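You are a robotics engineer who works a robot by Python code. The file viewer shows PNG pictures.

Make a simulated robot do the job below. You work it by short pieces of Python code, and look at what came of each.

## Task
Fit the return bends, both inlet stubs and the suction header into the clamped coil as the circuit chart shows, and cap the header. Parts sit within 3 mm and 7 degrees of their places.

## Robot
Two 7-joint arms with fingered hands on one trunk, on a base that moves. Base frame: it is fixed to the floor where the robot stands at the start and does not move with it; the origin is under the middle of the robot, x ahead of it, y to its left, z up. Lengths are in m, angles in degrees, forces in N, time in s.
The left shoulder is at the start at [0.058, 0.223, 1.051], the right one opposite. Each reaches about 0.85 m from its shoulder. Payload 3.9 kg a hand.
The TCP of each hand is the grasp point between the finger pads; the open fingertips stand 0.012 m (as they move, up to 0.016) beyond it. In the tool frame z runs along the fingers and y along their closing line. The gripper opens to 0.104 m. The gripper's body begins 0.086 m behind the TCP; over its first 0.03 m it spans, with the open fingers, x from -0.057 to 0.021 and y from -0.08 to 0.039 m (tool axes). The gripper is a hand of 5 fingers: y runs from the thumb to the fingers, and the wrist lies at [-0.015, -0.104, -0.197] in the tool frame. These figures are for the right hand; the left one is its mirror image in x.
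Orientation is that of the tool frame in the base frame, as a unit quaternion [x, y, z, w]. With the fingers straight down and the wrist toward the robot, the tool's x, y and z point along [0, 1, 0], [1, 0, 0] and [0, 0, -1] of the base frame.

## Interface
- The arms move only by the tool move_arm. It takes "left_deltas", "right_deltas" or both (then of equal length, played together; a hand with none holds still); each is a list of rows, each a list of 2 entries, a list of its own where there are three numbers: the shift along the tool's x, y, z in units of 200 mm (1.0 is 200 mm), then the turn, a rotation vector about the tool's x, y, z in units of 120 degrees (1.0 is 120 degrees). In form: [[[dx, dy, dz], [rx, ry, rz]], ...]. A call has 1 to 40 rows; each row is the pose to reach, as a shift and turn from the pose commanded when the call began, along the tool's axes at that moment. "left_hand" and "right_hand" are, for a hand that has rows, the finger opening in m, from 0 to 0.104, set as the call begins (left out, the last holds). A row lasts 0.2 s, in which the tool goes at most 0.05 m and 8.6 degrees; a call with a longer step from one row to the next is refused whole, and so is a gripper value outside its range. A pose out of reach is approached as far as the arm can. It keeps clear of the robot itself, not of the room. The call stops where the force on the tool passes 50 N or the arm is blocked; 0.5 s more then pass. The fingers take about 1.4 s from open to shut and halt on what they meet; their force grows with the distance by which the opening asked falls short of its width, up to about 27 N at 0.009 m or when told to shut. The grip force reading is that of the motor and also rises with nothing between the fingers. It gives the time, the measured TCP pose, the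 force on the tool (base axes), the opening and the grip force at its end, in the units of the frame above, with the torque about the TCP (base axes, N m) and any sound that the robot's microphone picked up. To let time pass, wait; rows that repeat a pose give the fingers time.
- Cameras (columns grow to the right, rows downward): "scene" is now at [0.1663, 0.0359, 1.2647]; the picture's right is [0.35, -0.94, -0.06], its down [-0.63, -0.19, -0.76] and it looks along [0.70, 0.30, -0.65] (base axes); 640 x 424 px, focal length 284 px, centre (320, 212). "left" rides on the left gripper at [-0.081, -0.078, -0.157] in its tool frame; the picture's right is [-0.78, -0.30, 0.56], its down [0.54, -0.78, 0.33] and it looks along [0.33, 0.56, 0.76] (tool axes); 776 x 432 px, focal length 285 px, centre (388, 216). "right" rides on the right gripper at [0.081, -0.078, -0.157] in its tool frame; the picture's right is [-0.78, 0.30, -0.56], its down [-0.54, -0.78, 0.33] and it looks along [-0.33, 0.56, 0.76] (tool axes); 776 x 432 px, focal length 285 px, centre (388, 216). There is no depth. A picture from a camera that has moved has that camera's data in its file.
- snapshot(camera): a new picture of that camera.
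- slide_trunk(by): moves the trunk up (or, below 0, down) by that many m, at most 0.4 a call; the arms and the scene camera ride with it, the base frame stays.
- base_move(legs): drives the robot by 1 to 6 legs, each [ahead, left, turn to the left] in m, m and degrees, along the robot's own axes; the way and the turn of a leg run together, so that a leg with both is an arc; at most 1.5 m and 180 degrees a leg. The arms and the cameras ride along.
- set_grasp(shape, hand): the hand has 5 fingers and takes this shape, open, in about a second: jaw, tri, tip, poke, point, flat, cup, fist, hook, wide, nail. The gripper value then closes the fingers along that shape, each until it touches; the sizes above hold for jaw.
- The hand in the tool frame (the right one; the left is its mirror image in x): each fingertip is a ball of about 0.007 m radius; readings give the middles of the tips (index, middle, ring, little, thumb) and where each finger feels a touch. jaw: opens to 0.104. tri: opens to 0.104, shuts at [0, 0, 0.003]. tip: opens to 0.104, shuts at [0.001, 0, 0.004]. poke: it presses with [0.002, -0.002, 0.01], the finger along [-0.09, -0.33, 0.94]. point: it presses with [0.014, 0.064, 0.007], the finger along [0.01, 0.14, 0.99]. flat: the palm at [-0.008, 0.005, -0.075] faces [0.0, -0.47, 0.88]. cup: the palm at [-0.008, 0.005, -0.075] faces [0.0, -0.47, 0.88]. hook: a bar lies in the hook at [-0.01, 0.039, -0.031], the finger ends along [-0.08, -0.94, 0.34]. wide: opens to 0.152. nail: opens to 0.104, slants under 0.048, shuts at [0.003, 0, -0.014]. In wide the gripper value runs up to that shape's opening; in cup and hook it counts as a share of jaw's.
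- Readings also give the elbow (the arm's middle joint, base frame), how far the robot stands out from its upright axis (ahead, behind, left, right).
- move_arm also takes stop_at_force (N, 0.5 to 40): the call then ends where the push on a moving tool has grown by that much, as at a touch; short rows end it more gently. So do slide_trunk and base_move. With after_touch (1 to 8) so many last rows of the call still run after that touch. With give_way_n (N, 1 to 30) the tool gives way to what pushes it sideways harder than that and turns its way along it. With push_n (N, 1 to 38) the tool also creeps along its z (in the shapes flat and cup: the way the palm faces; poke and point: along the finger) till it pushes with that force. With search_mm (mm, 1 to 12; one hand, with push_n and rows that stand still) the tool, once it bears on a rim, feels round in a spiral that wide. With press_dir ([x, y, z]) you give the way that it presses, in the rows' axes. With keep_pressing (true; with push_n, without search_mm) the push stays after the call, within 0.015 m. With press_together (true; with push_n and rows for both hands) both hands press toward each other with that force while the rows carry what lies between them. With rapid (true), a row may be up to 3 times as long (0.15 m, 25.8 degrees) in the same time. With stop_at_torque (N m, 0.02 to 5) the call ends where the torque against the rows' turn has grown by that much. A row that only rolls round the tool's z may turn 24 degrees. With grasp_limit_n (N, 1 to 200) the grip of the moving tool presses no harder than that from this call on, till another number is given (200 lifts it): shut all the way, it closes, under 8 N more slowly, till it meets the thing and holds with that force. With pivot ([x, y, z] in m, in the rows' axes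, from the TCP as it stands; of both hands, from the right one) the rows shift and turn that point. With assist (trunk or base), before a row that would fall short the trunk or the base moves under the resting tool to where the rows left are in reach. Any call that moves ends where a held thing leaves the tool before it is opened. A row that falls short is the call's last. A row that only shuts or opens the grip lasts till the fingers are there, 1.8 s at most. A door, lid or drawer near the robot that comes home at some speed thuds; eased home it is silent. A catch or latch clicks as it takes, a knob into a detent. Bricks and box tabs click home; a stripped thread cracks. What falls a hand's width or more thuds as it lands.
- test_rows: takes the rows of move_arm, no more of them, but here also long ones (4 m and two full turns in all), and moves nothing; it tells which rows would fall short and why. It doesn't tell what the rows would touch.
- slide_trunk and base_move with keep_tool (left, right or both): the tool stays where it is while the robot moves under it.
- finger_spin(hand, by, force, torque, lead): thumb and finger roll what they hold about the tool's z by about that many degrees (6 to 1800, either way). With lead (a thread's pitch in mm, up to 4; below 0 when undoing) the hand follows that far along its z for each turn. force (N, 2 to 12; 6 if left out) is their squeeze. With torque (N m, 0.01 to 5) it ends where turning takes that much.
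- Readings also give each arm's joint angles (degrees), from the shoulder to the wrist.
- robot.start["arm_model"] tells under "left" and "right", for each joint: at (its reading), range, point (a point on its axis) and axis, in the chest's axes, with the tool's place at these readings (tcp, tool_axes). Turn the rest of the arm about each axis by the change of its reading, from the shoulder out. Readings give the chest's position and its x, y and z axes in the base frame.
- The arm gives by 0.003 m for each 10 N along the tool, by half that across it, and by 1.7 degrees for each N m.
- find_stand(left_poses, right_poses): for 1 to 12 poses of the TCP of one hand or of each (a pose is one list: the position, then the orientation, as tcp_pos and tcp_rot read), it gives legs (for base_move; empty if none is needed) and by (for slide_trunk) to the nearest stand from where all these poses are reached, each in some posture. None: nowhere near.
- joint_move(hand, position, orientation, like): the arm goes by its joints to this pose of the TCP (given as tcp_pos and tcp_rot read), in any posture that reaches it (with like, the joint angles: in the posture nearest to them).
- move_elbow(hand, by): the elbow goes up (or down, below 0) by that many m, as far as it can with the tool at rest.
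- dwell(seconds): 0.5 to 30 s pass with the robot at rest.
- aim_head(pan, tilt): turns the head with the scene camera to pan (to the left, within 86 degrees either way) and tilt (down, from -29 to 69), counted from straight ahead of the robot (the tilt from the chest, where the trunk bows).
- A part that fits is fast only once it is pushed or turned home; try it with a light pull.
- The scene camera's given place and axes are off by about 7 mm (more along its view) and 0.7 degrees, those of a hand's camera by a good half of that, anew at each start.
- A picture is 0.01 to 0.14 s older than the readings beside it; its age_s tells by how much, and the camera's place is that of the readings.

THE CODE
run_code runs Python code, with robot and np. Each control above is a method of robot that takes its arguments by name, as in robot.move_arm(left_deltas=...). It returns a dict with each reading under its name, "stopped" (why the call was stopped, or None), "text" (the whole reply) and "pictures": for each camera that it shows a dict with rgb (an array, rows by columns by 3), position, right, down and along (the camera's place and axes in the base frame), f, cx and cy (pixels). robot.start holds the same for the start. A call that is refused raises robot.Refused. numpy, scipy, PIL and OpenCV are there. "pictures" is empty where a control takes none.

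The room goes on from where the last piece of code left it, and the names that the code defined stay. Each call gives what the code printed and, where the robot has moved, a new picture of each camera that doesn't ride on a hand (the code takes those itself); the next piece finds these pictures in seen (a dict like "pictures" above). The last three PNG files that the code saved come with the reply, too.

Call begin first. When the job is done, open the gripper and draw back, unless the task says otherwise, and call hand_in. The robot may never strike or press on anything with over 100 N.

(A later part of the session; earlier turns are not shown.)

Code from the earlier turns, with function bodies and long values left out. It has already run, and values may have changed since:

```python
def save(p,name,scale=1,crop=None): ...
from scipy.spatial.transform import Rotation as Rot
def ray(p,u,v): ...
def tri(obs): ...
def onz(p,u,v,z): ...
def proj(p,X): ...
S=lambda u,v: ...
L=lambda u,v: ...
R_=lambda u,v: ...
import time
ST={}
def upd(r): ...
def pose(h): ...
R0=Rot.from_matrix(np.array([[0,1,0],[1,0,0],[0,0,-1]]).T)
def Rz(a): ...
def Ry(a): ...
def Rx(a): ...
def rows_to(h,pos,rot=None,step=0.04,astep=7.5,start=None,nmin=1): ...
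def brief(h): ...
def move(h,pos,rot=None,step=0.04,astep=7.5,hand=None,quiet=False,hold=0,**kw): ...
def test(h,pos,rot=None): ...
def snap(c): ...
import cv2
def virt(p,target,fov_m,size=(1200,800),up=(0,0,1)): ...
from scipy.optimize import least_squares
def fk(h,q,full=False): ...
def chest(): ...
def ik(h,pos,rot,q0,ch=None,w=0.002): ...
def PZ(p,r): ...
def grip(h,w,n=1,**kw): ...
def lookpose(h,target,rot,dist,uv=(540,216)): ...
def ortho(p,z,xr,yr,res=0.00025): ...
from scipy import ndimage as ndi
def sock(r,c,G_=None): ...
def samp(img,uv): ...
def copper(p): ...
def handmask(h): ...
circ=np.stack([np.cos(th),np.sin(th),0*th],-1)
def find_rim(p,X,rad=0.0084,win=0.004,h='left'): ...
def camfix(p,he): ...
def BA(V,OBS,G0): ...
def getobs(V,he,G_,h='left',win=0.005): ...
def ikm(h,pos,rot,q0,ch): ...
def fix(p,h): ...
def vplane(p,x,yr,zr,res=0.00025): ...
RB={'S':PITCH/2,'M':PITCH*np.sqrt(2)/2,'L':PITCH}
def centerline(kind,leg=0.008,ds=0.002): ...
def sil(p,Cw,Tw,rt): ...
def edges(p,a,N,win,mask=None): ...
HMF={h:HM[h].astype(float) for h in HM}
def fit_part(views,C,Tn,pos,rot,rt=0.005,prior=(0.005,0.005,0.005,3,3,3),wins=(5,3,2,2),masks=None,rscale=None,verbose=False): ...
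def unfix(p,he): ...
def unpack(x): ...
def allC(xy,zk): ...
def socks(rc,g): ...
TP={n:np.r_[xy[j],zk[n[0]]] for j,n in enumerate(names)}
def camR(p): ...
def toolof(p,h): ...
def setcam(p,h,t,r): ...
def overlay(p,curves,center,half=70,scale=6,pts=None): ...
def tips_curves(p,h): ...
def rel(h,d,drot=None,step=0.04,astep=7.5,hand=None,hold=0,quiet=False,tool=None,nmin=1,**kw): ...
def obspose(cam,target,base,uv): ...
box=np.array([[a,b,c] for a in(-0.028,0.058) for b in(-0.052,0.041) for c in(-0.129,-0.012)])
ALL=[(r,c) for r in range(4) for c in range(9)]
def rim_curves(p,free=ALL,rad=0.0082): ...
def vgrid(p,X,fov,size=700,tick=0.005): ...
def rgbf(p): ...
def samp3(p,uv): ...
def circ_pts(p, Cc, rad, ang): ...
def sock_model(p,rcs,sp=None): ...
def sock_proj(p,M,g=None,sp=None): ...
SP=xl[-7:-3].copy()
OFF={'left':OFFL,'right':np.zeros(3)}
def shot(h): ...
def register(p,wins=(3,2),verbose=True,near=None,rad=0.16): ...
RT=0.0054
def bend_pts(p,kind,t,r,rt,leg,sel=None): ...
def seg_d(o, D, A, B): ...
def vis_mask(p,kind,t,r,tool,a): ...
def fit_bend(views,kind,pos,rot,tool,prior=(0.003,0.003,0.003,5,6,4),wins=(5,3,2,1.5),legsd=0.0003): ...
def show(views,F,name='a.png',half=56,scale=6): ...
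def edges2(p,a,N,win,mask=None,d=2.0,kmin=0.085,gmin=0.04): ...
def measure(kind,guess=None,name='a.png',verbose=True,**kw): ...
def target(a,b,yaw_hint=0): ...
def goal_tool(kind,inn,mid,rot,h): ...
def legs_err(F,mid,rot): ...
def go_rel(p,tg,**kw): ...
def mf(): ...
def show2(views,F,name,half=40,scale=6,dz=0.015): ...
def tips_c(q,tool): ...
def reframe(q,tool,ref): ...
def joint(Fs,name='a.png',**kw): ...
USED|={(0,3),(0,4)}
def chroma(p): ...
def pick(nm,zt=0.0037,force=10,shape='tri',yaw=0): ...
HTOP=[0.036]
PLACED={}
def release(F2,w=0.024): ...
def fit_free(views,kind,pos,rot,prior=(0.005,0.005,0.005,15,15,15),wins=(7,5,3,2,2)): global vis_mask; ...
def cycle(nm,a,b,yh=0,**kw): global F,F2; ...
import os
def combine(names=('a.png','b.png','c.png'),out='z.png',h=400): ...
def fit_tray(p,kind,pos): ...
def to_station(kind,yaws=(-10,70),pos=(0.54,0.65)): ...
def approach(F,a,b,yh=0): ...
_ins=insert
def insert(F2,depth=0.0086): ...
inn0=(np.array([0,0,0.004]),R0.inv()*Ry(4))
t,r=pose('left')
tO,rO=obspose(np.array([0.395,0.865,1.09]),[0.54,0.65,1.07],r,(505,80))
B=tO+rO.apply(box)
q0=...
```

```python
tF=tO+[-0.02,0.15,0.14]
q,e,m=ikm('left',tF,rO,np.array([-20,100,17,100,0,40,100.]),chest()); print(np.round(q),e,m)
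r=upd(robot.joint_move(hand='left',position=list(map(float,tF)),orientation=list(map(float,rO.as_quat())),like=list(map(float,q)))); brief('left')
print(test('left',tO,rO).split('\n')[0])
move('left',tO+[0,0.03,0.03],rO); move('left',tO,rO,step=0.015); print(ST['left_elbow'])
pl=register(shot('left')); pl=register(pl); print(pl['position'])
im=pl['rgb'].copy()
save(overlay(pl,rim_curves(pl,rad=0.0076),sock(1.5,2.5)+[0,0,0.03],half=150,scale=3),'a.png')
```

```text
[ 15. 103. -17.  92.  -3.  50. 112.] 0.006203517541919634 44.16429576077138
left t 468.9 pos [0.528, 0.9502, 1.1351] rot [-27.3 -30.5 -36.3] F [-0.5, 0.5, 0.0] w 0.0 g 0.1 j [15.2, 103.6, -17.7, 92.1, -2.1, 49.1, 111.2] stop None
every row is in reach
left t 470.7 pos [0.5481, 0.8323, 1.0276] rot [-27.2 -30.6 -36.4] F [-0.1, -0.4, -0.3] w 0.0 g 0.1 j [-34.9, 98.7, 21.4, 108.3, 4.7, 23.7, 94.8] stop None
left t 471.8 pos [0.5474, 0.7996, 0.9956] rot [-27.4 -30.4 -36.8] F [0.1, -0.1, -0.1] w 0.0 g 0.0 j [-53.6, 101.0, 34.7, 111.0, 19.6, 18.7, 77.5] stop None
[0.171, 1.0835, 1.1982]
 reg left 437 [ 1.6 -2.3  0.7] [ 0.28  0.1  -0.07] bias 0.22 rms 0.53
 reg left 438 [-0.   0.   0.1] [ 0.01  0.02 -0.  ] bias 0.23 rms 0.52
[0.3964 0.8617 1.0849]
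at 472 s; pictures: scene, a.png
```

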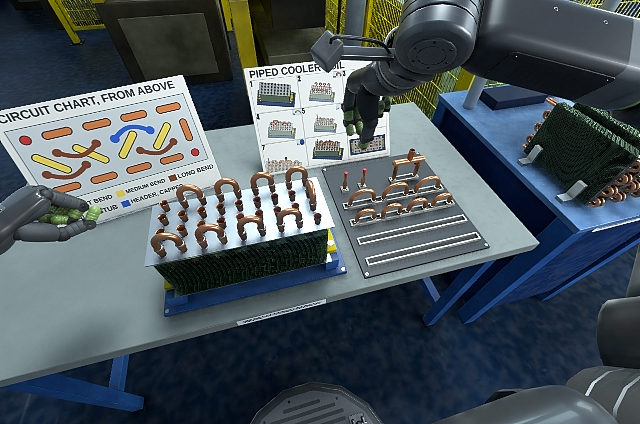

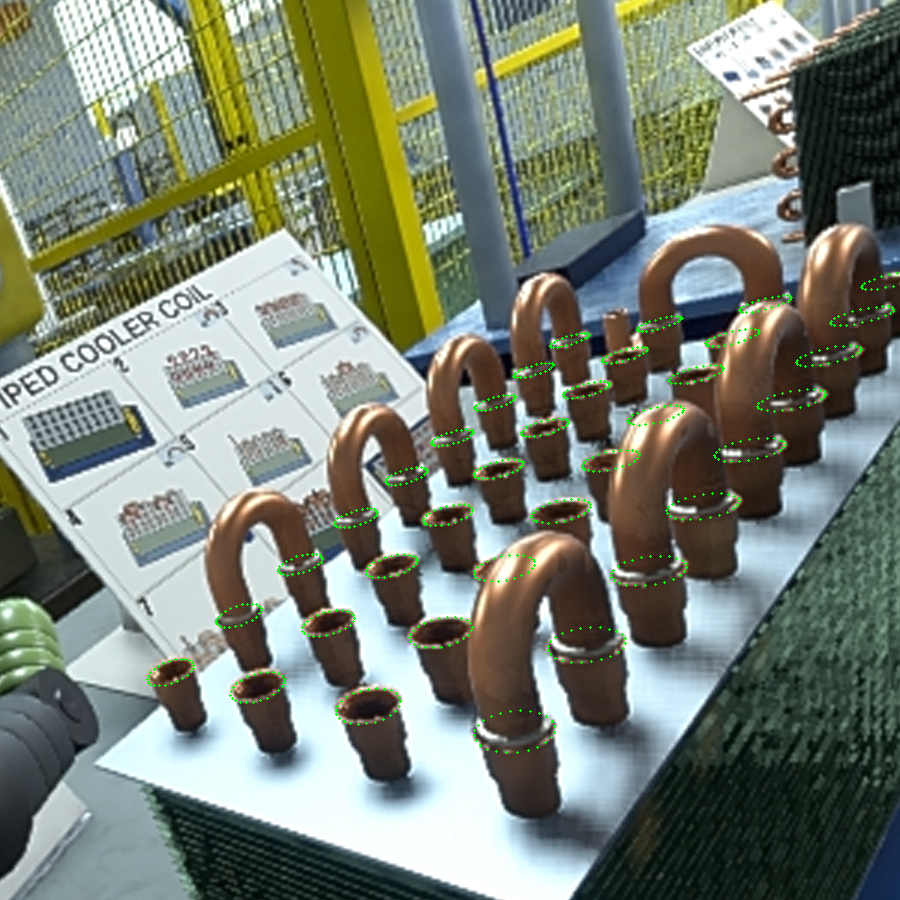

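```python
OFF['left']=OFF['left']+np.array([0.0015,-0.002,0.0008])
EXTRA=[]  # (points, radius) of other seated parts
def static_geom():
    Cs=[];Ts=[];use=[]
    for (a,b),k in PLACED.items():
        if k not in RB: continue
        mid,rot=target(a,b); C,Tn=centerline(k,leg=0.011,ds=0.002)
        Cs.append(mid+[0,0,RB[k]+0.012]+rot.apply(C)); Ts.append(rot.apply(Tn)); use.append(C[:,2]>-RB[k]-0.003)
    return np.concatenate(Cs),np.concatenate(Ts),np.concatenate(use)
def static_mask(p,extra=()):
    s=3; H,W=p['rgb'].shape[:2]; m=np.zeros((H*s,W*s),np.uint8)
    def poly(X):
        uv=proj(p,X)
        if ((X-p['position'])@p['along']).min()<0.02: return
        cv2.fillConvexPoly(m,cv2.convexHull(np.round((uv-0.5/s)*s*8).astype(np.int32)),1,shift=3)
    c16=circ[::3]
    for rc in ALL:
        S_=sock(*rc)
        poly(np.r_[S_+c16*SP[0],S_-[0,0,0.002]+c16*SP[1]]); poly(np.r_[S_+c16*SP[1],S_-[0,0,0.010]+c16*SP[1]]); poly(np.r_[S_-[0,0,0.01]+c16*SP[2],S_-[0,0,SP[3]]+c16*SP[2]])
    Cs,Ts,_=static_geom()
    for Cc,rad in [(Cs,0.0053)]+EXTRA+list(extra):
        for c in Cc:
            v=c-p['position']; v/=np.linalg.norm(v); a=np.cross(v,[1,0,0.01]);a/=np.linalg.norm(a);b=np.cross(v,a)
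            poly(c+rad*(c16[:,:1]*a+c16[:,1:2]*b))
    return cv2.resize(m.astype(np.float32),(W,H),interpolation=cv2.INTER_AREA)
def register(p,wins=(3,2),verbose=True,near=None,rad=0.16):
    h=p['h']; t,r=p['tool']; e=np.zeros(8); q=dict(p); Cs,Ts,use=static_geom(); Cs=Cs[use];Ts=Ts[use]
    # the held part and the fingers hide things too
    tt,rr=p['tool'] if h=='right' else pose('right')
    ex=[(tt+rr.apply(np.array([[x_,y_,z_] for x_ in np.arange(-0.035,0.036,0.0175) for y_ in (0,) for z_ in np.arange(0,0.07,0.012)])),0.011)] if ST['right_grip_force']>2 else []
    if h=='left': ex.append((tt+rr.apply(np.array([[x_,y_,z_] for x_ in (-0.01,0.01) for y_ in (-0.03,-0.012,0.012,0.03) for z_ in (0,-0.015,-0.03,-0.045)])),0.012))
    for win in wins:
        sm=static_mask(q,ex)
        M=sock_model(q,ALL); M=M[[not((int(m[0]),int(m[1])) in USED and m[2]==0) for m in M]]
        a,N=sock_proj(q,M); E,ok=edges2(p,a,N,win,HMF[h]); ok&=(samp(sm,a+N*1.8)<0.2)&(samp(sm,a+N*3.2)<0.2); M=M[ok];E=E[ok]
        a2,N2,nn=sil(q,Cs,Ts,RT); E2,ok2=edges2(p,a2,N2,win,HMF[h]); ok2&=(samp(sm,a2+N2*1.8)<0.2)&(samp(sm,a2+N2*3.2)<0.2)&(nn>0.5)
        def f(e):
            setcam(q,h,t+e[:3],Rot.from_rotvec(e[3:6])*r); a,N=sock_proj(q,M); a2,N2,_=sil(q,Cs,Ts,RT)
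            return np.r_[(((E-a)*N).sum(1)-e[6])/0.5,(((E2-a2)*N2).sum(1)-e[7])[ok2]/1.0,e[:3]/0.0012,e[3:6]/0.003,e[6:]/0.3]
        s=least_squares(f,e,loss='soft_l1',x_scale=[.001]*6+[1,1]); e=s.x; f(e)
    setcam(p,h,t+e[:3],Rot.from_rotvec(e[3:6])*r); p['sm']=static_mask(p)
    if verbose or np.linalg.norm(e[:3])>0.0025: print(' reg',h,len(E),ok2.sum(),np.round(e[:3]*1000,1),np.round(np.degrees(e[3:6]),2),'bias',np.round(e[6:],2),'rms',round(0.5*np.sqrt(np.mean(s.fun[:len(E)]**2)),2))
    return p
_vm=vis_mask
def vis_mask(p,kind,t,r,tool,a):
    ok=_vm(p,kind,t,r,tool,a)
    if 'sm' in p: ok&=samp(ndi.maximum_filter(p['sm'],3),a)<0.3
    return ok
move('right',[0.56,0.52,1.06],Rz(45)*R0,quiet=True); t0=time.time(); p=register(shot('right')); pl=register(shot('left')); print(time.time()-t0)
move('right',[0.54,0.35,1.09],R0,quiet=True)
HTOP[0]=0.043
pick('M3'); F=to_station('M'); F2=approach(F,(2,6),(1,7),45); combine(('d.png','a.png','b.png'),h=400)
```

```text
reg right 288 216 [ 0.7 -0.1  0.2] [-0.06  0.11 -0.07] bias [-0.1   0.35] rms 0.55
 reg left 356 202 [ 0.8  0.3 -0.5] [ 0.11  0.04 -0.15] bias [0.26 0.29] rms 0.48
3.071749687194824
M3 seen [-1.7  0.5 -0. ] [58] 0.53
 at grasp [1.4 1.  0.1]
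 at grasp [-1.5 -1.1 -1.1]
 at grasp [ 0.3 -0.8  0.3]
 w 0.0083 touch [[0.0089, 0.007, 0.004], [-0.0092, 0.0058, 0.0028], None, None, [-0.0002, -0.0061, 0.0041]] F [-0.05, 0.06, 0.18]
 lifted w 0.0082 [[0.0089, 0.0054, 0.0039], [-0.0095, 0.0061, 0.0028], None, None, [0.0003, -0.006, 0.0026]]
 part in tool [-0.5  0.5  4.4] [1.4 3.6 1.8] leg 21.3 n [28, 112] rms 0.46 sd [0.1 0.2 0.1 0.3 0.4 0.2] [0.1 0.6]
 part in tool [0.1 0.2 4.6] [0.7 3.2 0.6] leg 21.3 n [27, 106] rms 0.55 sd [0.2 0.2 0.2 0.3 0.3 0.2] [0.2 0.4]
 JOINT in tool [-0.2  0.2  4.4] [1.  3.3 1.1] leg 21.2 n [28, 113, 26, 106] rms 0.56 sd [0.1 0.1 0.1 0.2 0.2 0.1]
 part in tool [ 0.5 -0.1  4.3] [0.3 2.7 0.9] leg 22.0 n [30, 72] rms 0.34 sd [0.2 0.2 0.2 0.4 0.4 0.2] [0.2 0.5]
([[2.3, 0.7, 15.4], [2.0, 0.5, 16.4]], array([-0.4, -1.1, -0.4]))
 part in tool [ 0.2 -0.1  4.3] [-0.   2.5  1. ] leg 21.0 n [34, 43] rms 0.39 sd [0.2 0.1 0.2 0.2 0.4 0.2] [0.5 0.4]
([[-0.8, -0.0, 5.1], [-0.8, -0.0, 5.1]], array([ 0.2, -0.3,  0. ]))
at 503 s; pictures: scene, z.png
```

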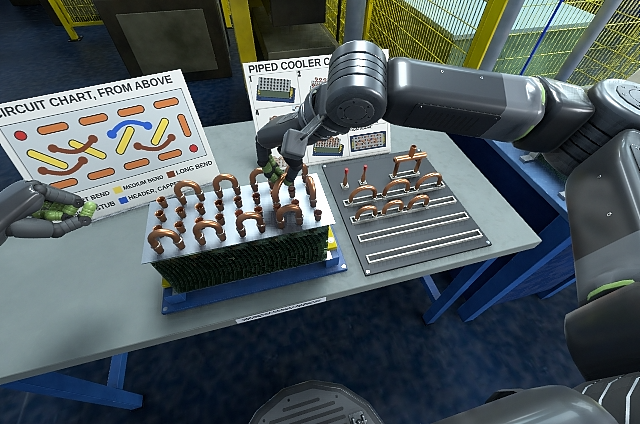

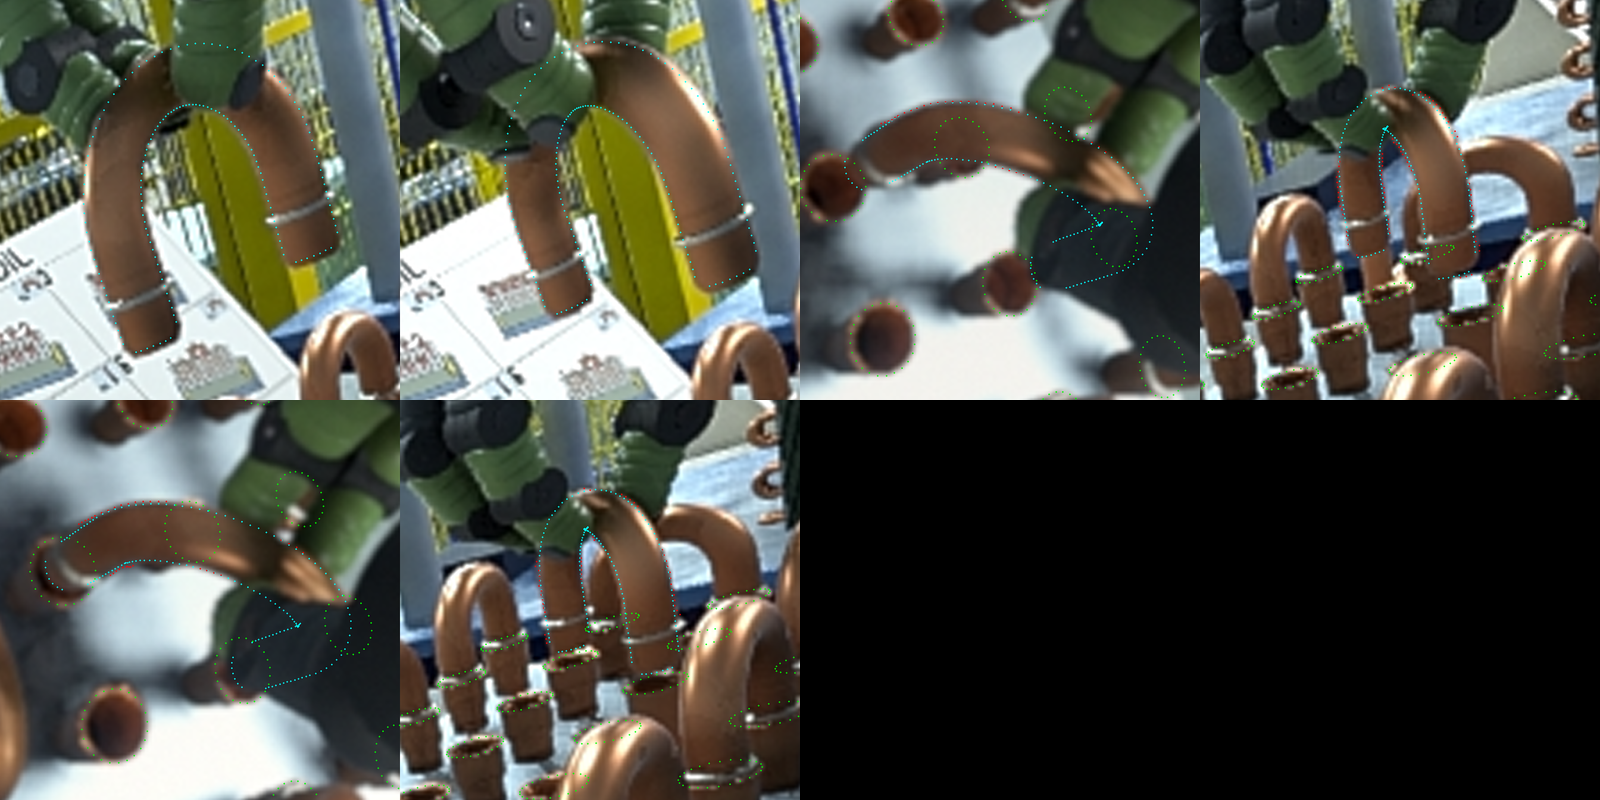

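```python
def leave():
    rel('right',[0,0,0.045],quiet=True); t,r=pose('right')
    move('right',[0.54,0.40,max(t[2],1.09)],R0,quiet=True)
d=insert(F2); assert d<-0.006
release(F2); os.rename('c.png','e.png'); leave()
cycle('M2',(2,4),(1,5),45); leave(); combine(('e.png','d.png','b.png','c.png'),h=330)
```

```text
leg ends at -7.6 F [0.23, -0.01, -0.14] [-0.38, -0.18, -0.19] None [[0.0075, 0.0053, 0.0039], [-0.0084, 0.0058, 0.0038], None, None, [-0.0003, -0.006, 0.0029]]
 SEAT [ 0.5  0.1 -0. ] [ 0.  -0.5 -0.3] [50, 61] [0.4 0.5 0.2 1.1 1.  0.3]
M2 seen [-1.   0.6 -0. ] [50] 0.2
 at grasp [-0.3 -0.7  1.7]
 at grasp [ 0.1  0.5 -0.2]
 w 0.0087 touch [[0.0088, 0.0058, 0.0045], [-0.0096, 0.0054, 0.0029], None, None, [-0.0004, -0.0064, 0.0016]] F [0.06, 0.36, 0.07]
 lifted w 0.0079 [[0.0093, 0.0058, 0.0035], [-0.0082, 0.0057, 0.0031], None, None, [-0.0002, -0.0058, 0.0016]]
 part in tool [-1.8  0.4  3.6] [-0.4  2.2  0.6] leg 21.1 n [27, 110] rms 0.4 sd [0.2 0.3 0.1 0.3 0.4 0.2] [0.1 0.5]
 part in tool [-0.9 -0.2  2.8] [-1.9  1.7 -0.4] leg 21.7 n [28, 96] rms 0.51 sd [0.2 0.2 0.2 0.4 0.3 0.2] [0.2 0.6]
 JOINT in tool [-1.1 -0.1  3.3] [-1.2  1.5  0.3] leg 21.1 n [27, 110, 27, 101] rms 0.53 sd [0.1 0.1 0.1 0.2 0.2 0.1]
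 part in tool [-1.2 -0.   3.2] [-1.2  1.2  1. ] leg 20.9 n [23, 22] rms 0.45 sd [0.2 0.2 0.3 0.5 0.6 0.7] [0.3 0.5]
([[0.2, 0.4, 16.0], [0.5, 0.6, 16.0]], array([ 0.1, -0.2,  0.4]))
 part in tool [-1.1 -0.1  3.1] [-1.   1.4  1. ] leg 21.0 n [30, 15] rms 0.28 sd [0.1 0.1 0.2 0.2 0.4 0.3] [0.3 0.6]
([[0.6, -0.6, 4.8], [0.6, -0.6, 4.7]], array([-0. ,  0.1, -0. ]))
 leg ends at -8.1 F [-0.07, 0.19, -0.59] [0.65, -0.15, -0.2] None [[0.0083, 0.0059, 0.0032], [-0.0083, 0.0073, 0.0024], None, None, [-0.0002, -0.0056, 0.0016]]
 SEAT [ 0.8 -1.4  0.8] [ 2.3 -0.2 -1.7] [44, 56] [0.8 1.  0.4 1.9 1.7 0.3]
at 548 s; pictures: scene, a.png, z.png
```

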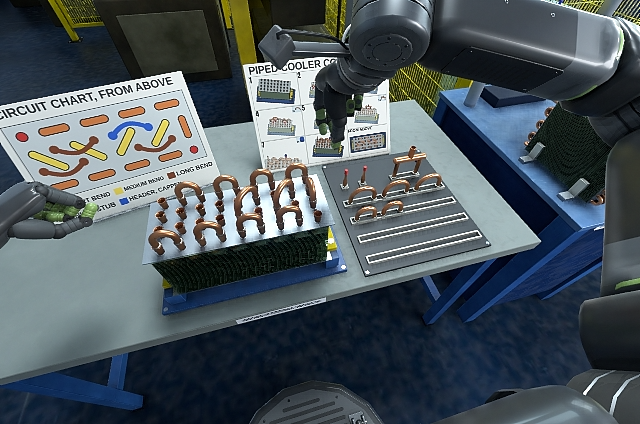

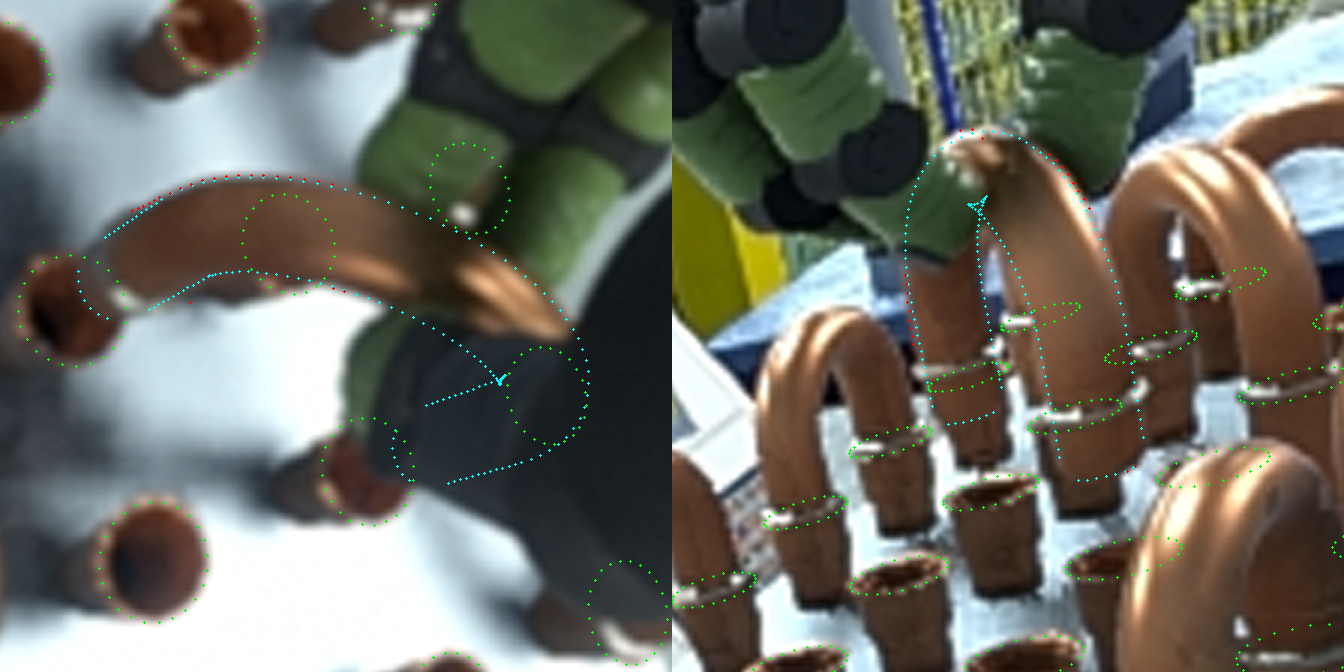

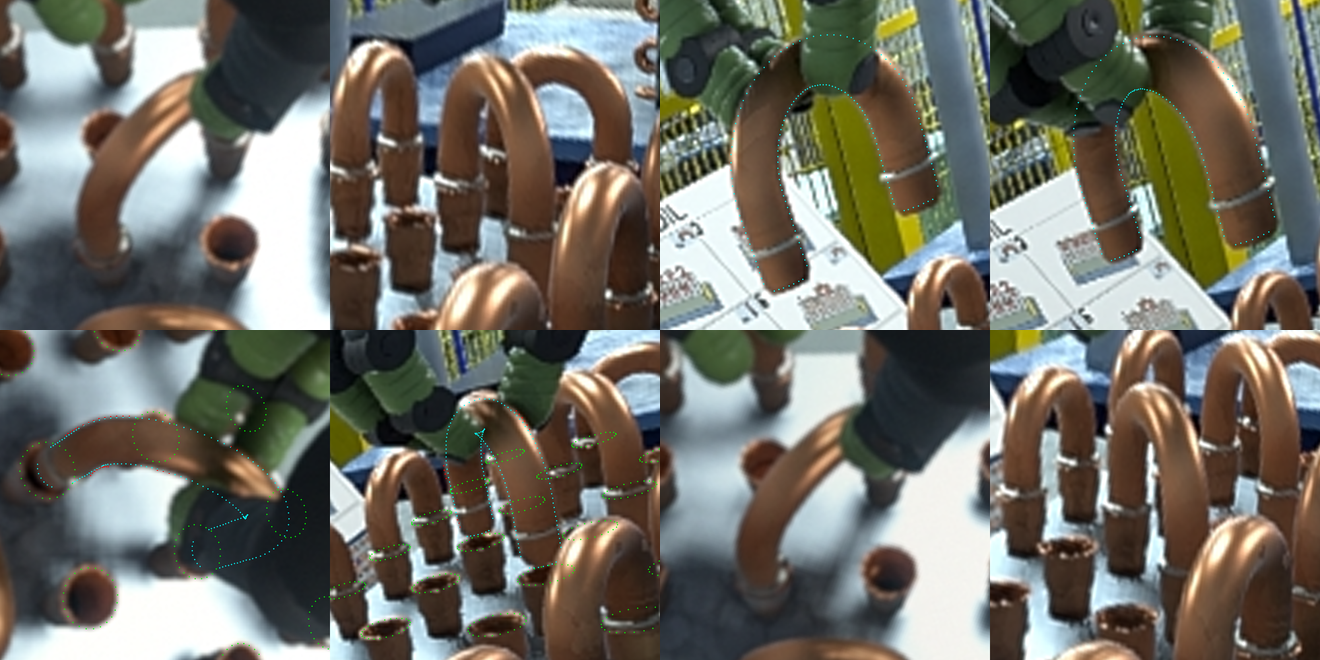

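```python
pick('M1'); F=to_station('M'); F2=approach(F,(1,2),(2,3),135); brief('right'); combine(('a.png','d.png','b.png'),h=330)
```

```text
M1 seen [-1.1 -0.3 -0. ] [57] 0.43
 at grasp [-1.3 -0.9  0.3]
 w 0.0058 touch [[0.0083, 0.0071, 0.0044], [-0.0078, 0.0066, 0.0034], None, None, [0.0, -0.0044, 0.0025]] F [0.12, -0.03, -0.09]
 lifted w 0.0059 [[0.0078, 0.0076, 0.0039], [-0.0078, 0.0067, 0.0039], None, None, [0.0006, -0.0055, 0.0034]]
 part in tool [-0.5  1.6  4.9] [2.3 1.1 0.2] leg 21.3 n [27, 118] rms 0.51 sd [0.2 0.3 0.1 0.3 0.4 0.2] [0.1 0.6]
 part in tool [-0.   0.5  4. ] [-0.2 -0.9 -3. ] leg 21.5 n [28, 105] rms 0.41 sd [0.2 0.1 0.2 0.3 0.2 0.2] [0.3 0.5]
 JOINT in tool [0.2 0.7 4.6] [-0.  -1.5 -1.7] leg 20.8 n [28, 111, 26, 103] rms 0.72 sd [0.1 0.1 0.1 0.3 0.2 0.2]
 part in tool [-0.4  0.7  5. ] [-0.7 -0.7 -1.3] leg 20.9 n [30, 18] rms 0.48 sd [0.2 0.3 0.3 0.5 0.6 0.6] [0.2 0.3]
([[1.0, -0.7, 15.6], [0.6, -0.3, 16.2]], array([-0.3, -1.4,  0.5]))
 part in tool [-0.3  0.7  4.9] [-0.2 -0.7 -1.1] leg 21.0 n [33, 13] rms 0.39 sd [0.2 0.2 0.3 0.5 0.4 0.4] [0.3 0.4]
([[-0.5, 0.8, 5.0], [-0.7, 0.9, 4.6]], array([-0.1,  0.4,  0.3]))
right t 572.9 pos [0.5417, 0.6279, 1.0155] rot [  0.1   0.9 136.7] F [-0.4, 0.8, -0.5] w 0.0076 g 9.9 j [90.6, -0.7, -74.5, 52.9, 115.8, -95.9, -78.4] stop None
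at 573 s; pictures: scene, z.png
```

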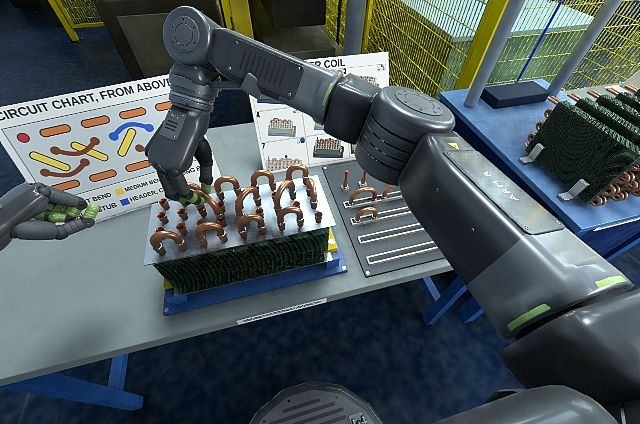

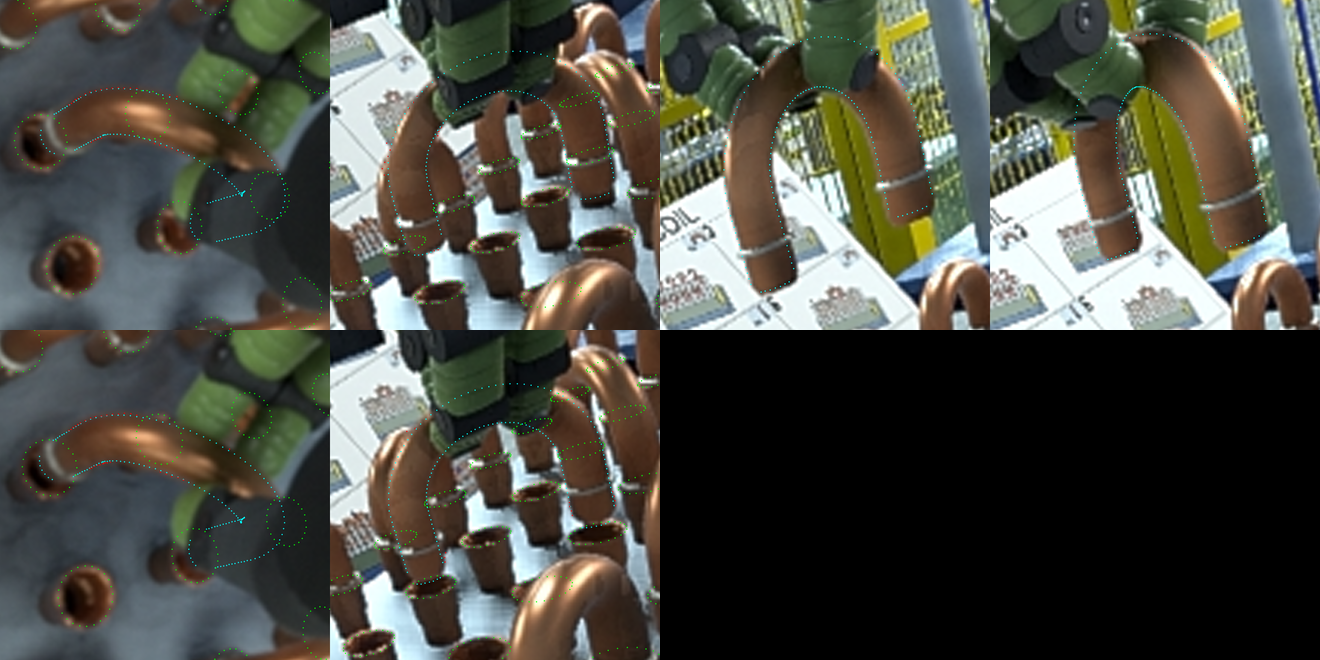

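```python
d=insert(F2); assert d<-0.006
release(F2); os.rename('c.png','e.png')
rel('right',[0,0,0.045],quiet=True); move('right',[0.54,0.58,1.095],Rz(60)*R0,quiet=True); leave()
pick('M0'); F=to_station('M'); F2=approach(F,(1,0),(2,1),135); brief('right'); combine(('a.png','d.png','b.png','e.png'),h=330)
```

```text
leg ends at -9.5 F [0.06, 0.23, -0.3] [-0.35, 0.17, -0.43] None [[0.0084, 0.0072, 0.0036], [-0.0082, 0.0062, 0.0045], None, None, [0.0005, -0.0053, 0.0042]]
 SEAT [ 0.4  0.1 -0.1] [-0.9 -0.5 -0.9] [49, 56] [0.4 0.4 0.1 1.2 1.1 0.8]
M0 seen [-1.2  0.4  0. ] [50] 0.24
 at grasp [-0.4 -0.5  0.1]
 w 0.0069 touch [[0.0093, 0.0052, 0.004], [-0.009, 0.0054, 0.0036], None, None, [0.0, -0.0072, 0.003]] F [-0.08, 0.1, 0.28]
 lifted w 0.0073 [[0.0094, 0.0046, 0.0045], [-0.008, 0.0048, 0.0036], None, None, [0.0003, -0.0071, 0.0031]]
 part in tool [-0.5 -0.8  4.3] [ 1.3 -2.6 -1.2] leg 20.9 n [31, 114] rms 0.45 sd [0.1 0.2 0.1 0.3 0.4 0.2] [0.1 0.5]
 part in tool [ 0.1 -2.   3. ] [ 0.3 -5.  -2.4] leg 21.5 n [29, 103] rms 0.55 sd [0.2 0.1 0.2 0.3 0.3 0.2] [0.2 0.6]
 JOINT in tool [ 0.1 -1.7  3.7] [ 0.1 -4.4 -1.8] leg 21.0 n [32, 113, 28, 107] rms 0.63 sd [0.1 0.1 0.1 0.2 0.2 0.1]
 part in tool [-0.2 -1.2  4.8] [-0.1 -4.7 -2.1] leg 20.9 n [32, 29] rms 0.31 sd [0.2 0.3 0.3 0.6 0.5 0.6] [0.2 0. ]
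([[-0.7, 1.4, 16.3], [-0.6, 1.2, 16.4]], array([ 0.7,  0.4, -0.3]))
 part in tool [-0.2 -1.3  4.5] [ 0.  -4.8 -2.1] leg 21.0 n [42, 23] rms 0.25 sd [0.1 0.2 0.3 0.2 0.3 0.3] [0.2 0.2]
([[0.6, -0.7, 5.6], [0.6, -0.8, 5.4]], array([-0.4, -0.1, -0.1]))
right t 611.8 pos [0.5413, 0.6976, 1.0159] rot [ -6.    2.9 137.2] F [0.3, 0.9, -0.1] w 0.006 g 9.7 j [97.8, -14.6, -83.8, 37.8, 120.8, -93.0, -81.7] stop None
at 612 s; pictures: scene, z.png
```

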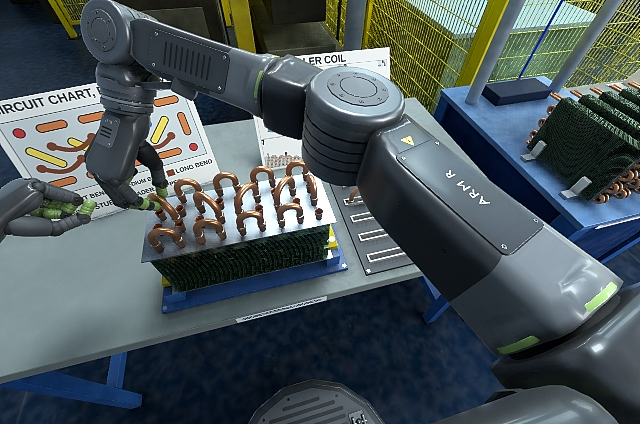

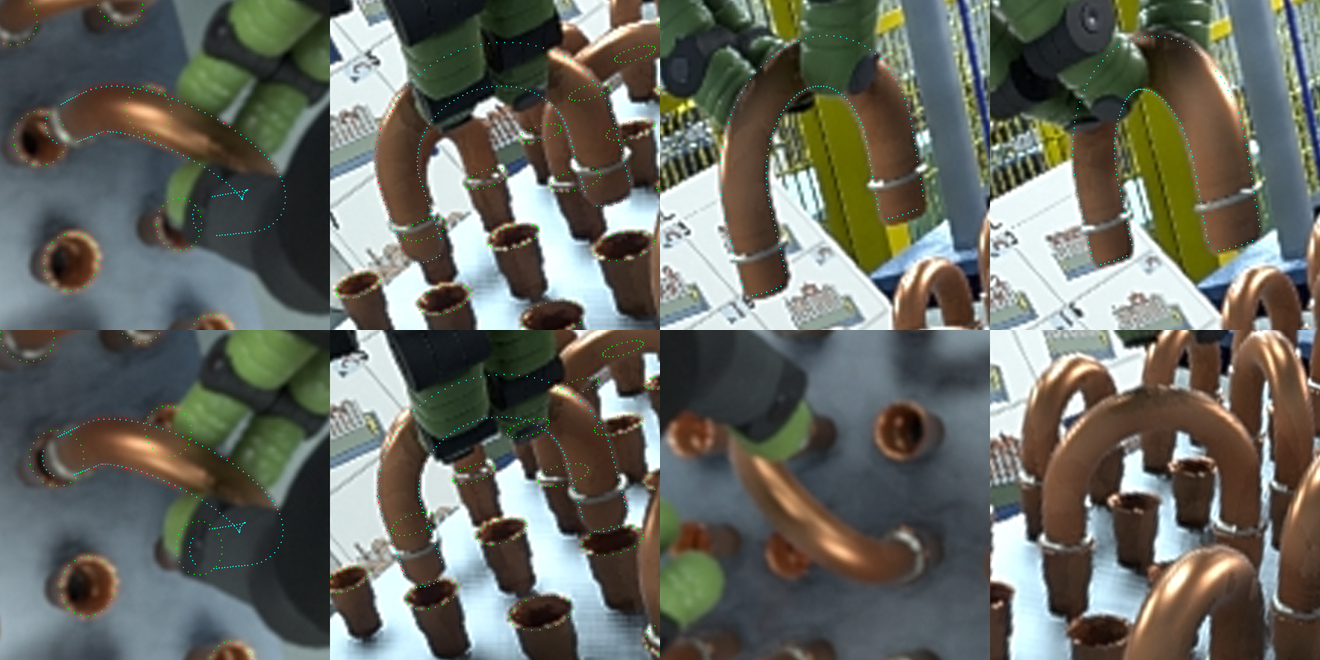

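```python
d=insert(F2); assert d<-0.006
release(F2); os.remove('c.png')
rel('right',[0,0,0.045],quiet=True); move('right',[0.54,0.60,1.095],Rz(60)*R0,quiet=True)
rv=Rz(10)*Ry(15)*R0; move('right',lookpose('right',[0.543,0.574,0.98],rv,0.30,(230,200)),rv,quiet=True)
p=register(shot('right')); pl=register(shot('left'))
a=ortho(p,0.975,(0.455,0.63),(0.39,0.76),0.00033); b=virt(pl,sock(1.5,2)+[0,0,0.02],0.17,(600,a.shape[0]))['rgb']
save(np.hstack([a,b]),'a.png'); leave()
```

```text
leg ends at -9.3 F [-0.32, 0.47, 0.1] [0.27, 0.82, 0.39] None [[0.0092, 0.0052, 0.0037], [-0.0074, 0.004, 0.0031], None, None, [0.0, -0.0064, 0.0031]]
 SEAT [-0.7 -1.  -0.1] [-1.  -3.1 -2.3] [49, 64] [0.4 0.4 0.1 0.8 1.5 0.8]
 reg right 128 378 [ 1.5 -0.4 -0.1] [ 0.11  0.36 -0.14] bias [0.01 0.31] rms 0.47
 reg left 227 239 [-0.7  0.2  0.4] [ 0.24  0.   -0.07] bias [0.32 0.39] rms 0.45
at 627 s; pictures: scene, a.png
```

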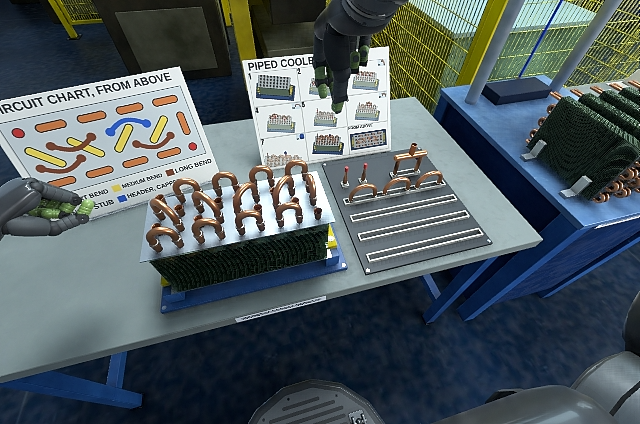

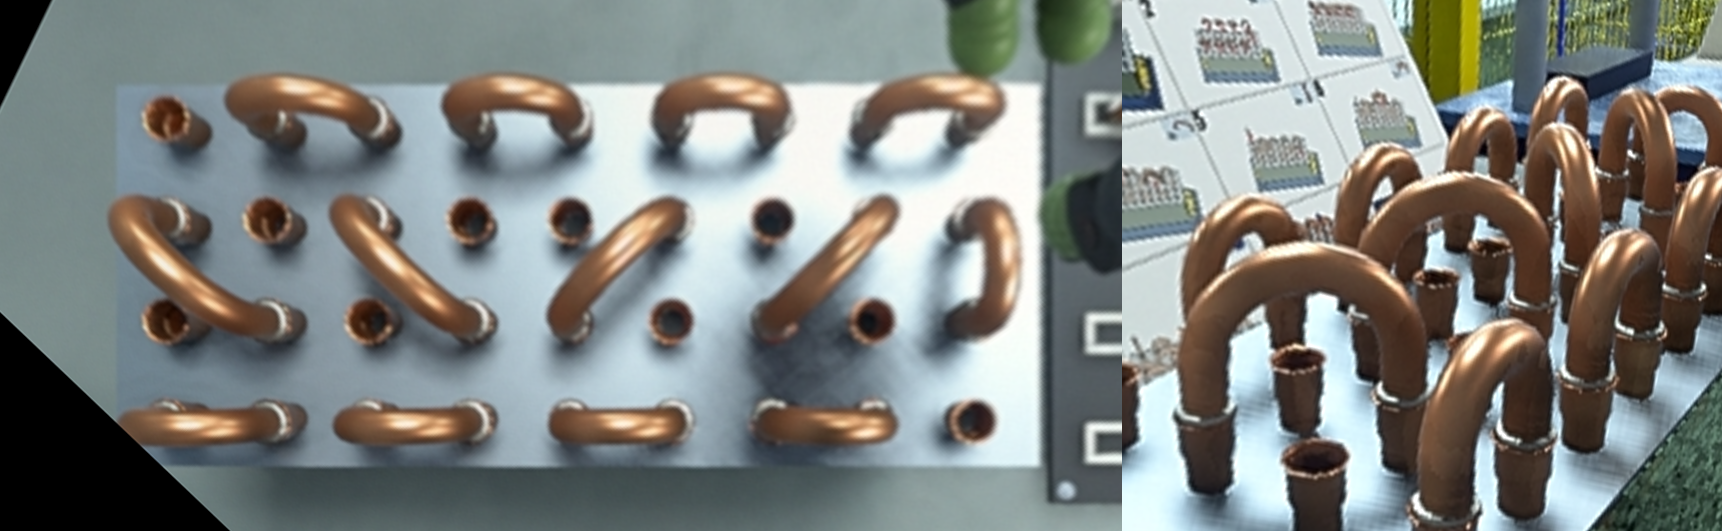

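```python
grip('right',0.024)
move('right',[0.54,0.66,1.06],Rz(30)*R0,quiet=True); pl=register(shot('left'),verbose=False); p=register(shot('right'),verbose=False); t,r=p['tool']
Yg,Zg=np.meshgrid(np.arange(0.07,-0.06,-0.0002),np.arange(-0.09,0.02,0.0002))
uv=proj(pl,t+r.apply(np.stack([Yg*0+0.008,Yg,Zg],-1).reshape(-1,3)).reshape(*Yg.shape,3)).astype(np.float32)-0.5
im=cv2.remap(pl['rgb'],uv[...,0],uv[...,1],cv2.INTER_CUBIC)
for k in range(0,700,50): cv2.line(im,(k,0),(k,600),(255,0,0) if k==350 else (0,200,255),1); cv2.line(im,(0,k),(700,k),(255,0,0) if k==450 else (0,200,255),1)
save(im,'a.png')
move('right',[0.56,0.28,1.08],R0,quiet=True)
H=[]
for rot,dist,tg,uv in [(Rz(0)*Ry(-22)*R0,0.25,[0.708,0.11,0.83],(236,190)),(Rz(0)*Ry(-22)*R0,0.23,[0.708,0.27,0.81],(236,190)),(Rz(25)*Ry(8)*R0,0.25,[0.72,0.10,0.82],(236,216)),(Rz(25)*Ry(5)*R0,0.25,[0.708,0.26,0.82],(236,216))]:
    t=lookpose('right',tg,rot,dist,uv); t[2]=max(t[2],0.87 if t[0]<0.63 else 0.915); s=test('right',t,rot).split('\n')[0]; print(t,s[:100])
    if 'every' in s:
        t0=pose('right')[0]
        if t0[2]<0.94: rel('right',[0,0,0.94-t0[2]],quiet=True)
        move('right',[t[0],t[1],max(t[2],0.94)],rot,quiet=True); move('right',t,rot,quiet=True); H.append(shot('right'))
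rel('right',[0,0,0.04],quiet=True)
save(np.hstack([vplane(H[0],0.708,(0.01,0.18),(0.75,0.90)),vplane(H[1],0.708,(0.21,0.32),(0.75,0.90))]),'b.png')
```

```text
[0.6585 0.0003 0.915 ] every row is in reach
[0.6729 0.1626 0.915 ] every row is in reach
[0.7626 0.0107 0.915 ] right hand would fall short: row 4 (row 4: the arm is stretched; short by 0.041 m and 9.0 degrees; n
[0.7469 0.1689 0.915 ] every row is in reach
at 643 s; pictures: scene, a.png, b.png
```

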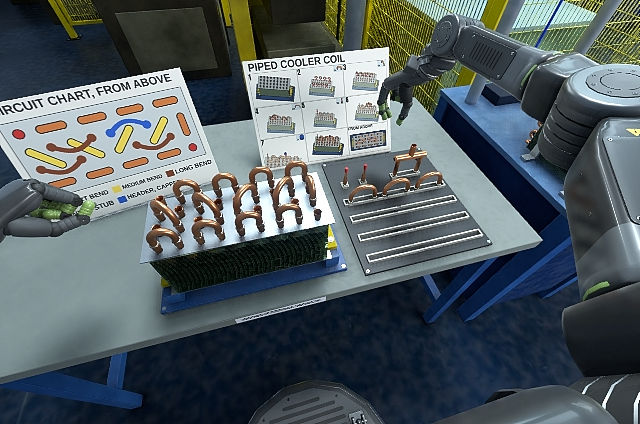

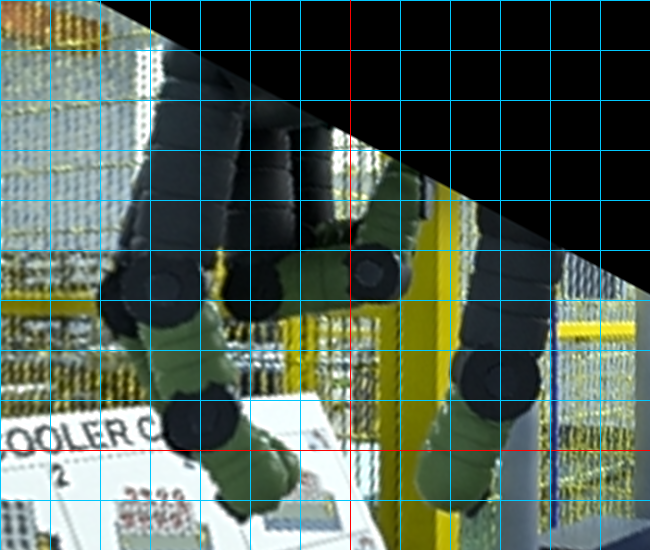

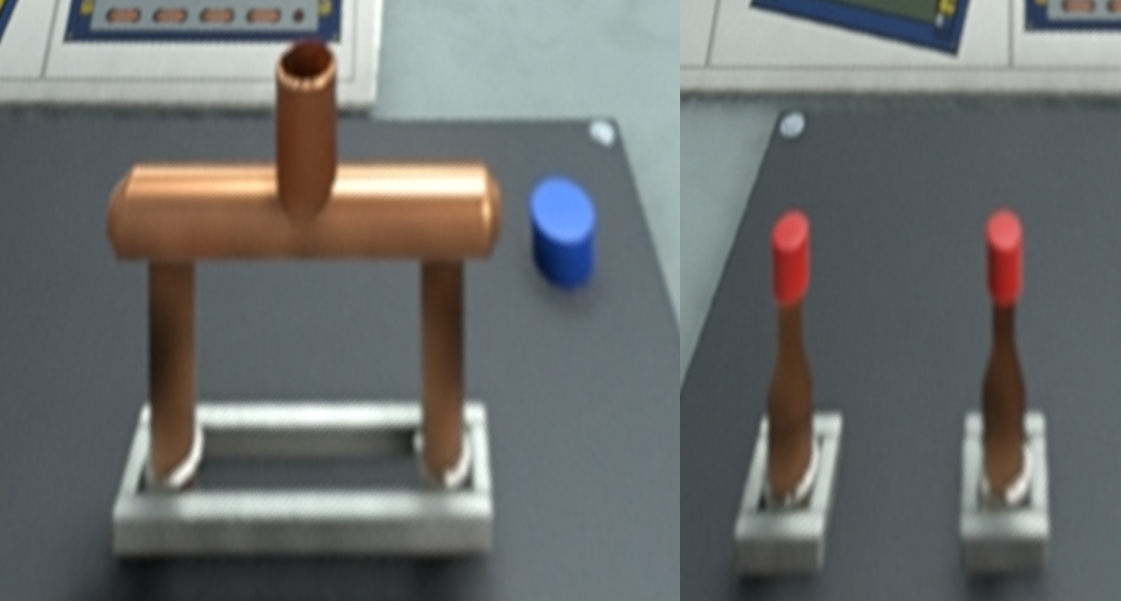

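```python
def pick(nm,zt=0.0037,force=10,shape='tri',pitch=0,w=0.027):
    global RG
    kind=nm[0]; P0=TP[nm]; t,r=pose('right'); RG=Ry(pitch)*R0
    if t[1]>0.33:
        if t[2]<1.08: move('right',[t[0],t[1],1.09],quiet=True)
        move('right',[0.54,0.27,1.09],R0,quiet=True)
    if ST['right_shape']!=shape: upd(robot.set_grasp(shape=shape,hand='right'))
    s=test('right',P0+[0,0,0.08],RG); assert 'every' in s,s
    move('right',P0+[-0.005,0,0.09],RG,hand=w,quiet=True)
    s=test('right',P0,RG); assert 'every' in s,s
    move('right',P0+[0,0,0.028],RG,step=0.015,quiet=True)
    p=shot('right'); F=fit_tray(p,kind,P0); d=F['pos']-P0; print(nm,'seen',np.round(d*1000,1),F['n'],round(F['rms'],2))
    assert np.linalg.norm(d)<0.004 and F['n'][0]>12
    P1=P0+d*0.6; P1[2]=P0[2]; goal=P1-RG.apply([0,-0.0007,zt])
    go_rel(p,(goal+[0,0,0.008],RG),step=0.006,quiet=True)
    p=shot('right')
    r=go_rel(p,(goal,RG),step=0.002,quiet=True,hold=1,stop_at_force=3); assert not r['stopped']
    for k in range(3):
        p=shot('right'); e=p['tool'][0]-goal; print(' at grasp',np.round(e*1000,1))
        if abs(e[2])<0.0007 and abs(e[0])<0.0013 and abs(e[1])<0.0015: break
        rel('right',-e*0.55,quiet=True,hold=1)
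    grip('right',0.0,grasp_limit_n=force)
    tc=ST.get('right_touch'); print(' w',ST['right_gripper_width'],'touch',tc,'F',mf())
    assert 0.003<ST['right_gripper_width']<0.013
    r=rel('right',[0,0,0.02],step=0.005,quiet=True); assert not r['stopped']
    r=rel('right',[-0.02,0,0.05],step=0.015,quiet=True); assert not r['stopped']
    print(' lifted w',ST['right_gripper_width'],ST.get('right_touch'))
def to_station(kind,yaws=(-10,70),pos=(0.54,0.65)):
    t,r=pose('right'); zs=0.9595+HTOP[0]+0.030+RB[kind]+0.025
    r=move('right',[min(t[0],0.58),min(t[1],0.25),zs+0.005],RG,step=0.03,quiet=True); assert not r['stopped']
    Fs=[]
    for yaw in yaws:
        r=move('right',[*pos,zs],Rz(yaw)*RG,step=0.035,quiet=True,hold=1); assert not r['stopped']
        Fs.append(measure(kind,Fs[0]['in'] if Fs else (np.array([0,0,0.004]),RG.inv()),verbose=False,prior=(0.002,0.002,0.002,4,5,4),name=None))
    FJ=joint(Fs,name=None); ims=[]
    for f in Fs:
        q=f['views'][1]; t,r=f['views'][0]['tool']; c=t+r.apply(FJ['in'][0])
        ims.append(overlay(q,[(bend_pts(q,kind,c,r*FJ['in'][1],RT,0.021)[0],(0,255,255))],c-[0,0,RB[kind]/2+0.012],half=int(40+700*RB[kind])))
    save(np.hstack(ims),'d.png')
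    return FJ
_show=show
def show(views,F,name='a.png',half=None,scale=5): _show(views,F,name,half=76 if F['kind']=='L' else 56,scale=scale)
HTOP[0]=0.053
pick('L2',pitch=-8,w=0.022); F=to_station('L'); F2=approach(F,(2,5),(2,7),0); brief('right'); combine(('a.png','d.png','b.png'),h=400)
```

```text
L2 seen [-1.1  0.4  0. ] [83] 0.35
 at grasp [0.6 1.8 0.2]
 at grasp [ 0.8 -0.1  1. ]
 at grasp [ 0.4  0.3 -0.4]
 w 0.0077 touch [[0.0076, 0.0077, 0.0028], [-0.0078, 0.0067, 0.003], None, None, [-0.0004, -0.005, 0.0024]] F [0.18, -0.02, 0.38]
 lifted w 0.0075 [[0.0081, 0.0065, 0.004], [-0.0083, 0.0066, 0.0031], None, None, [-0.0001, -0.0043, 0.0037]]
 part in tool [-1.8  1.3  3.6] [ 0.1  9.2 -0.4] leg 21.5 n [37, 139] rms 0.51 sd [0.1 0.2 0.1 0.2 0.3 0.1] [0.4 0.5]
 part in tool [-0.9  1.5  5. ] [-0.7 10.2 -0.7] leg 21.1 n [41, 127] rms 0.47 sd [0.2 0.1 0.1 0.2 0.2 0.1] [0.3 0.5]
 JOINT in tool [-1.7  1.4  4.4] [ 0.1 10.1 -0.8] leg 21.1 n [37, 134, 41, 120] rms 0.58 sd [0.1 0.1 0.1 0.2 0.2 0.1]
 part in tool [-1.2  1.2  4.5] [ 0.2  9.9 -0.7] leg 20.7 n [37, 67] rms 0.34 sd [0.1 0.3 0.2 0.4 0.3 0.2] [0.2 0.3]
([[-0.0, -0.3, 14.8], [-0.2, -0.3, 15.0]], array([-0.2, -0.5, -0.1]))
 part in tool [-1.3  1.3  4.6] [ 0.1  9.9 -0.8] leg 21.0 n [44, 30] rms 0.38 sd [0.1 0.2 0.2 0.2 0.3 0.2] [0.2 0.4]
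([[0.6, -0.1, 5.3], [0.3, -0.1, 5.7]], array([-0.3,  0. , -0.3]))
right t 671.3 pos [0.5238, 0.5059, 1.0253] rot [ -0.6 -10.    0.7] F [0.2, 0.3, -0.3] w 0.006 g 10.3 j [110.7, 26.6, -99.4, 124.0, 55.8, -86.8, 99.9] stop None
at 671 s; pictures: scene, z.png
```

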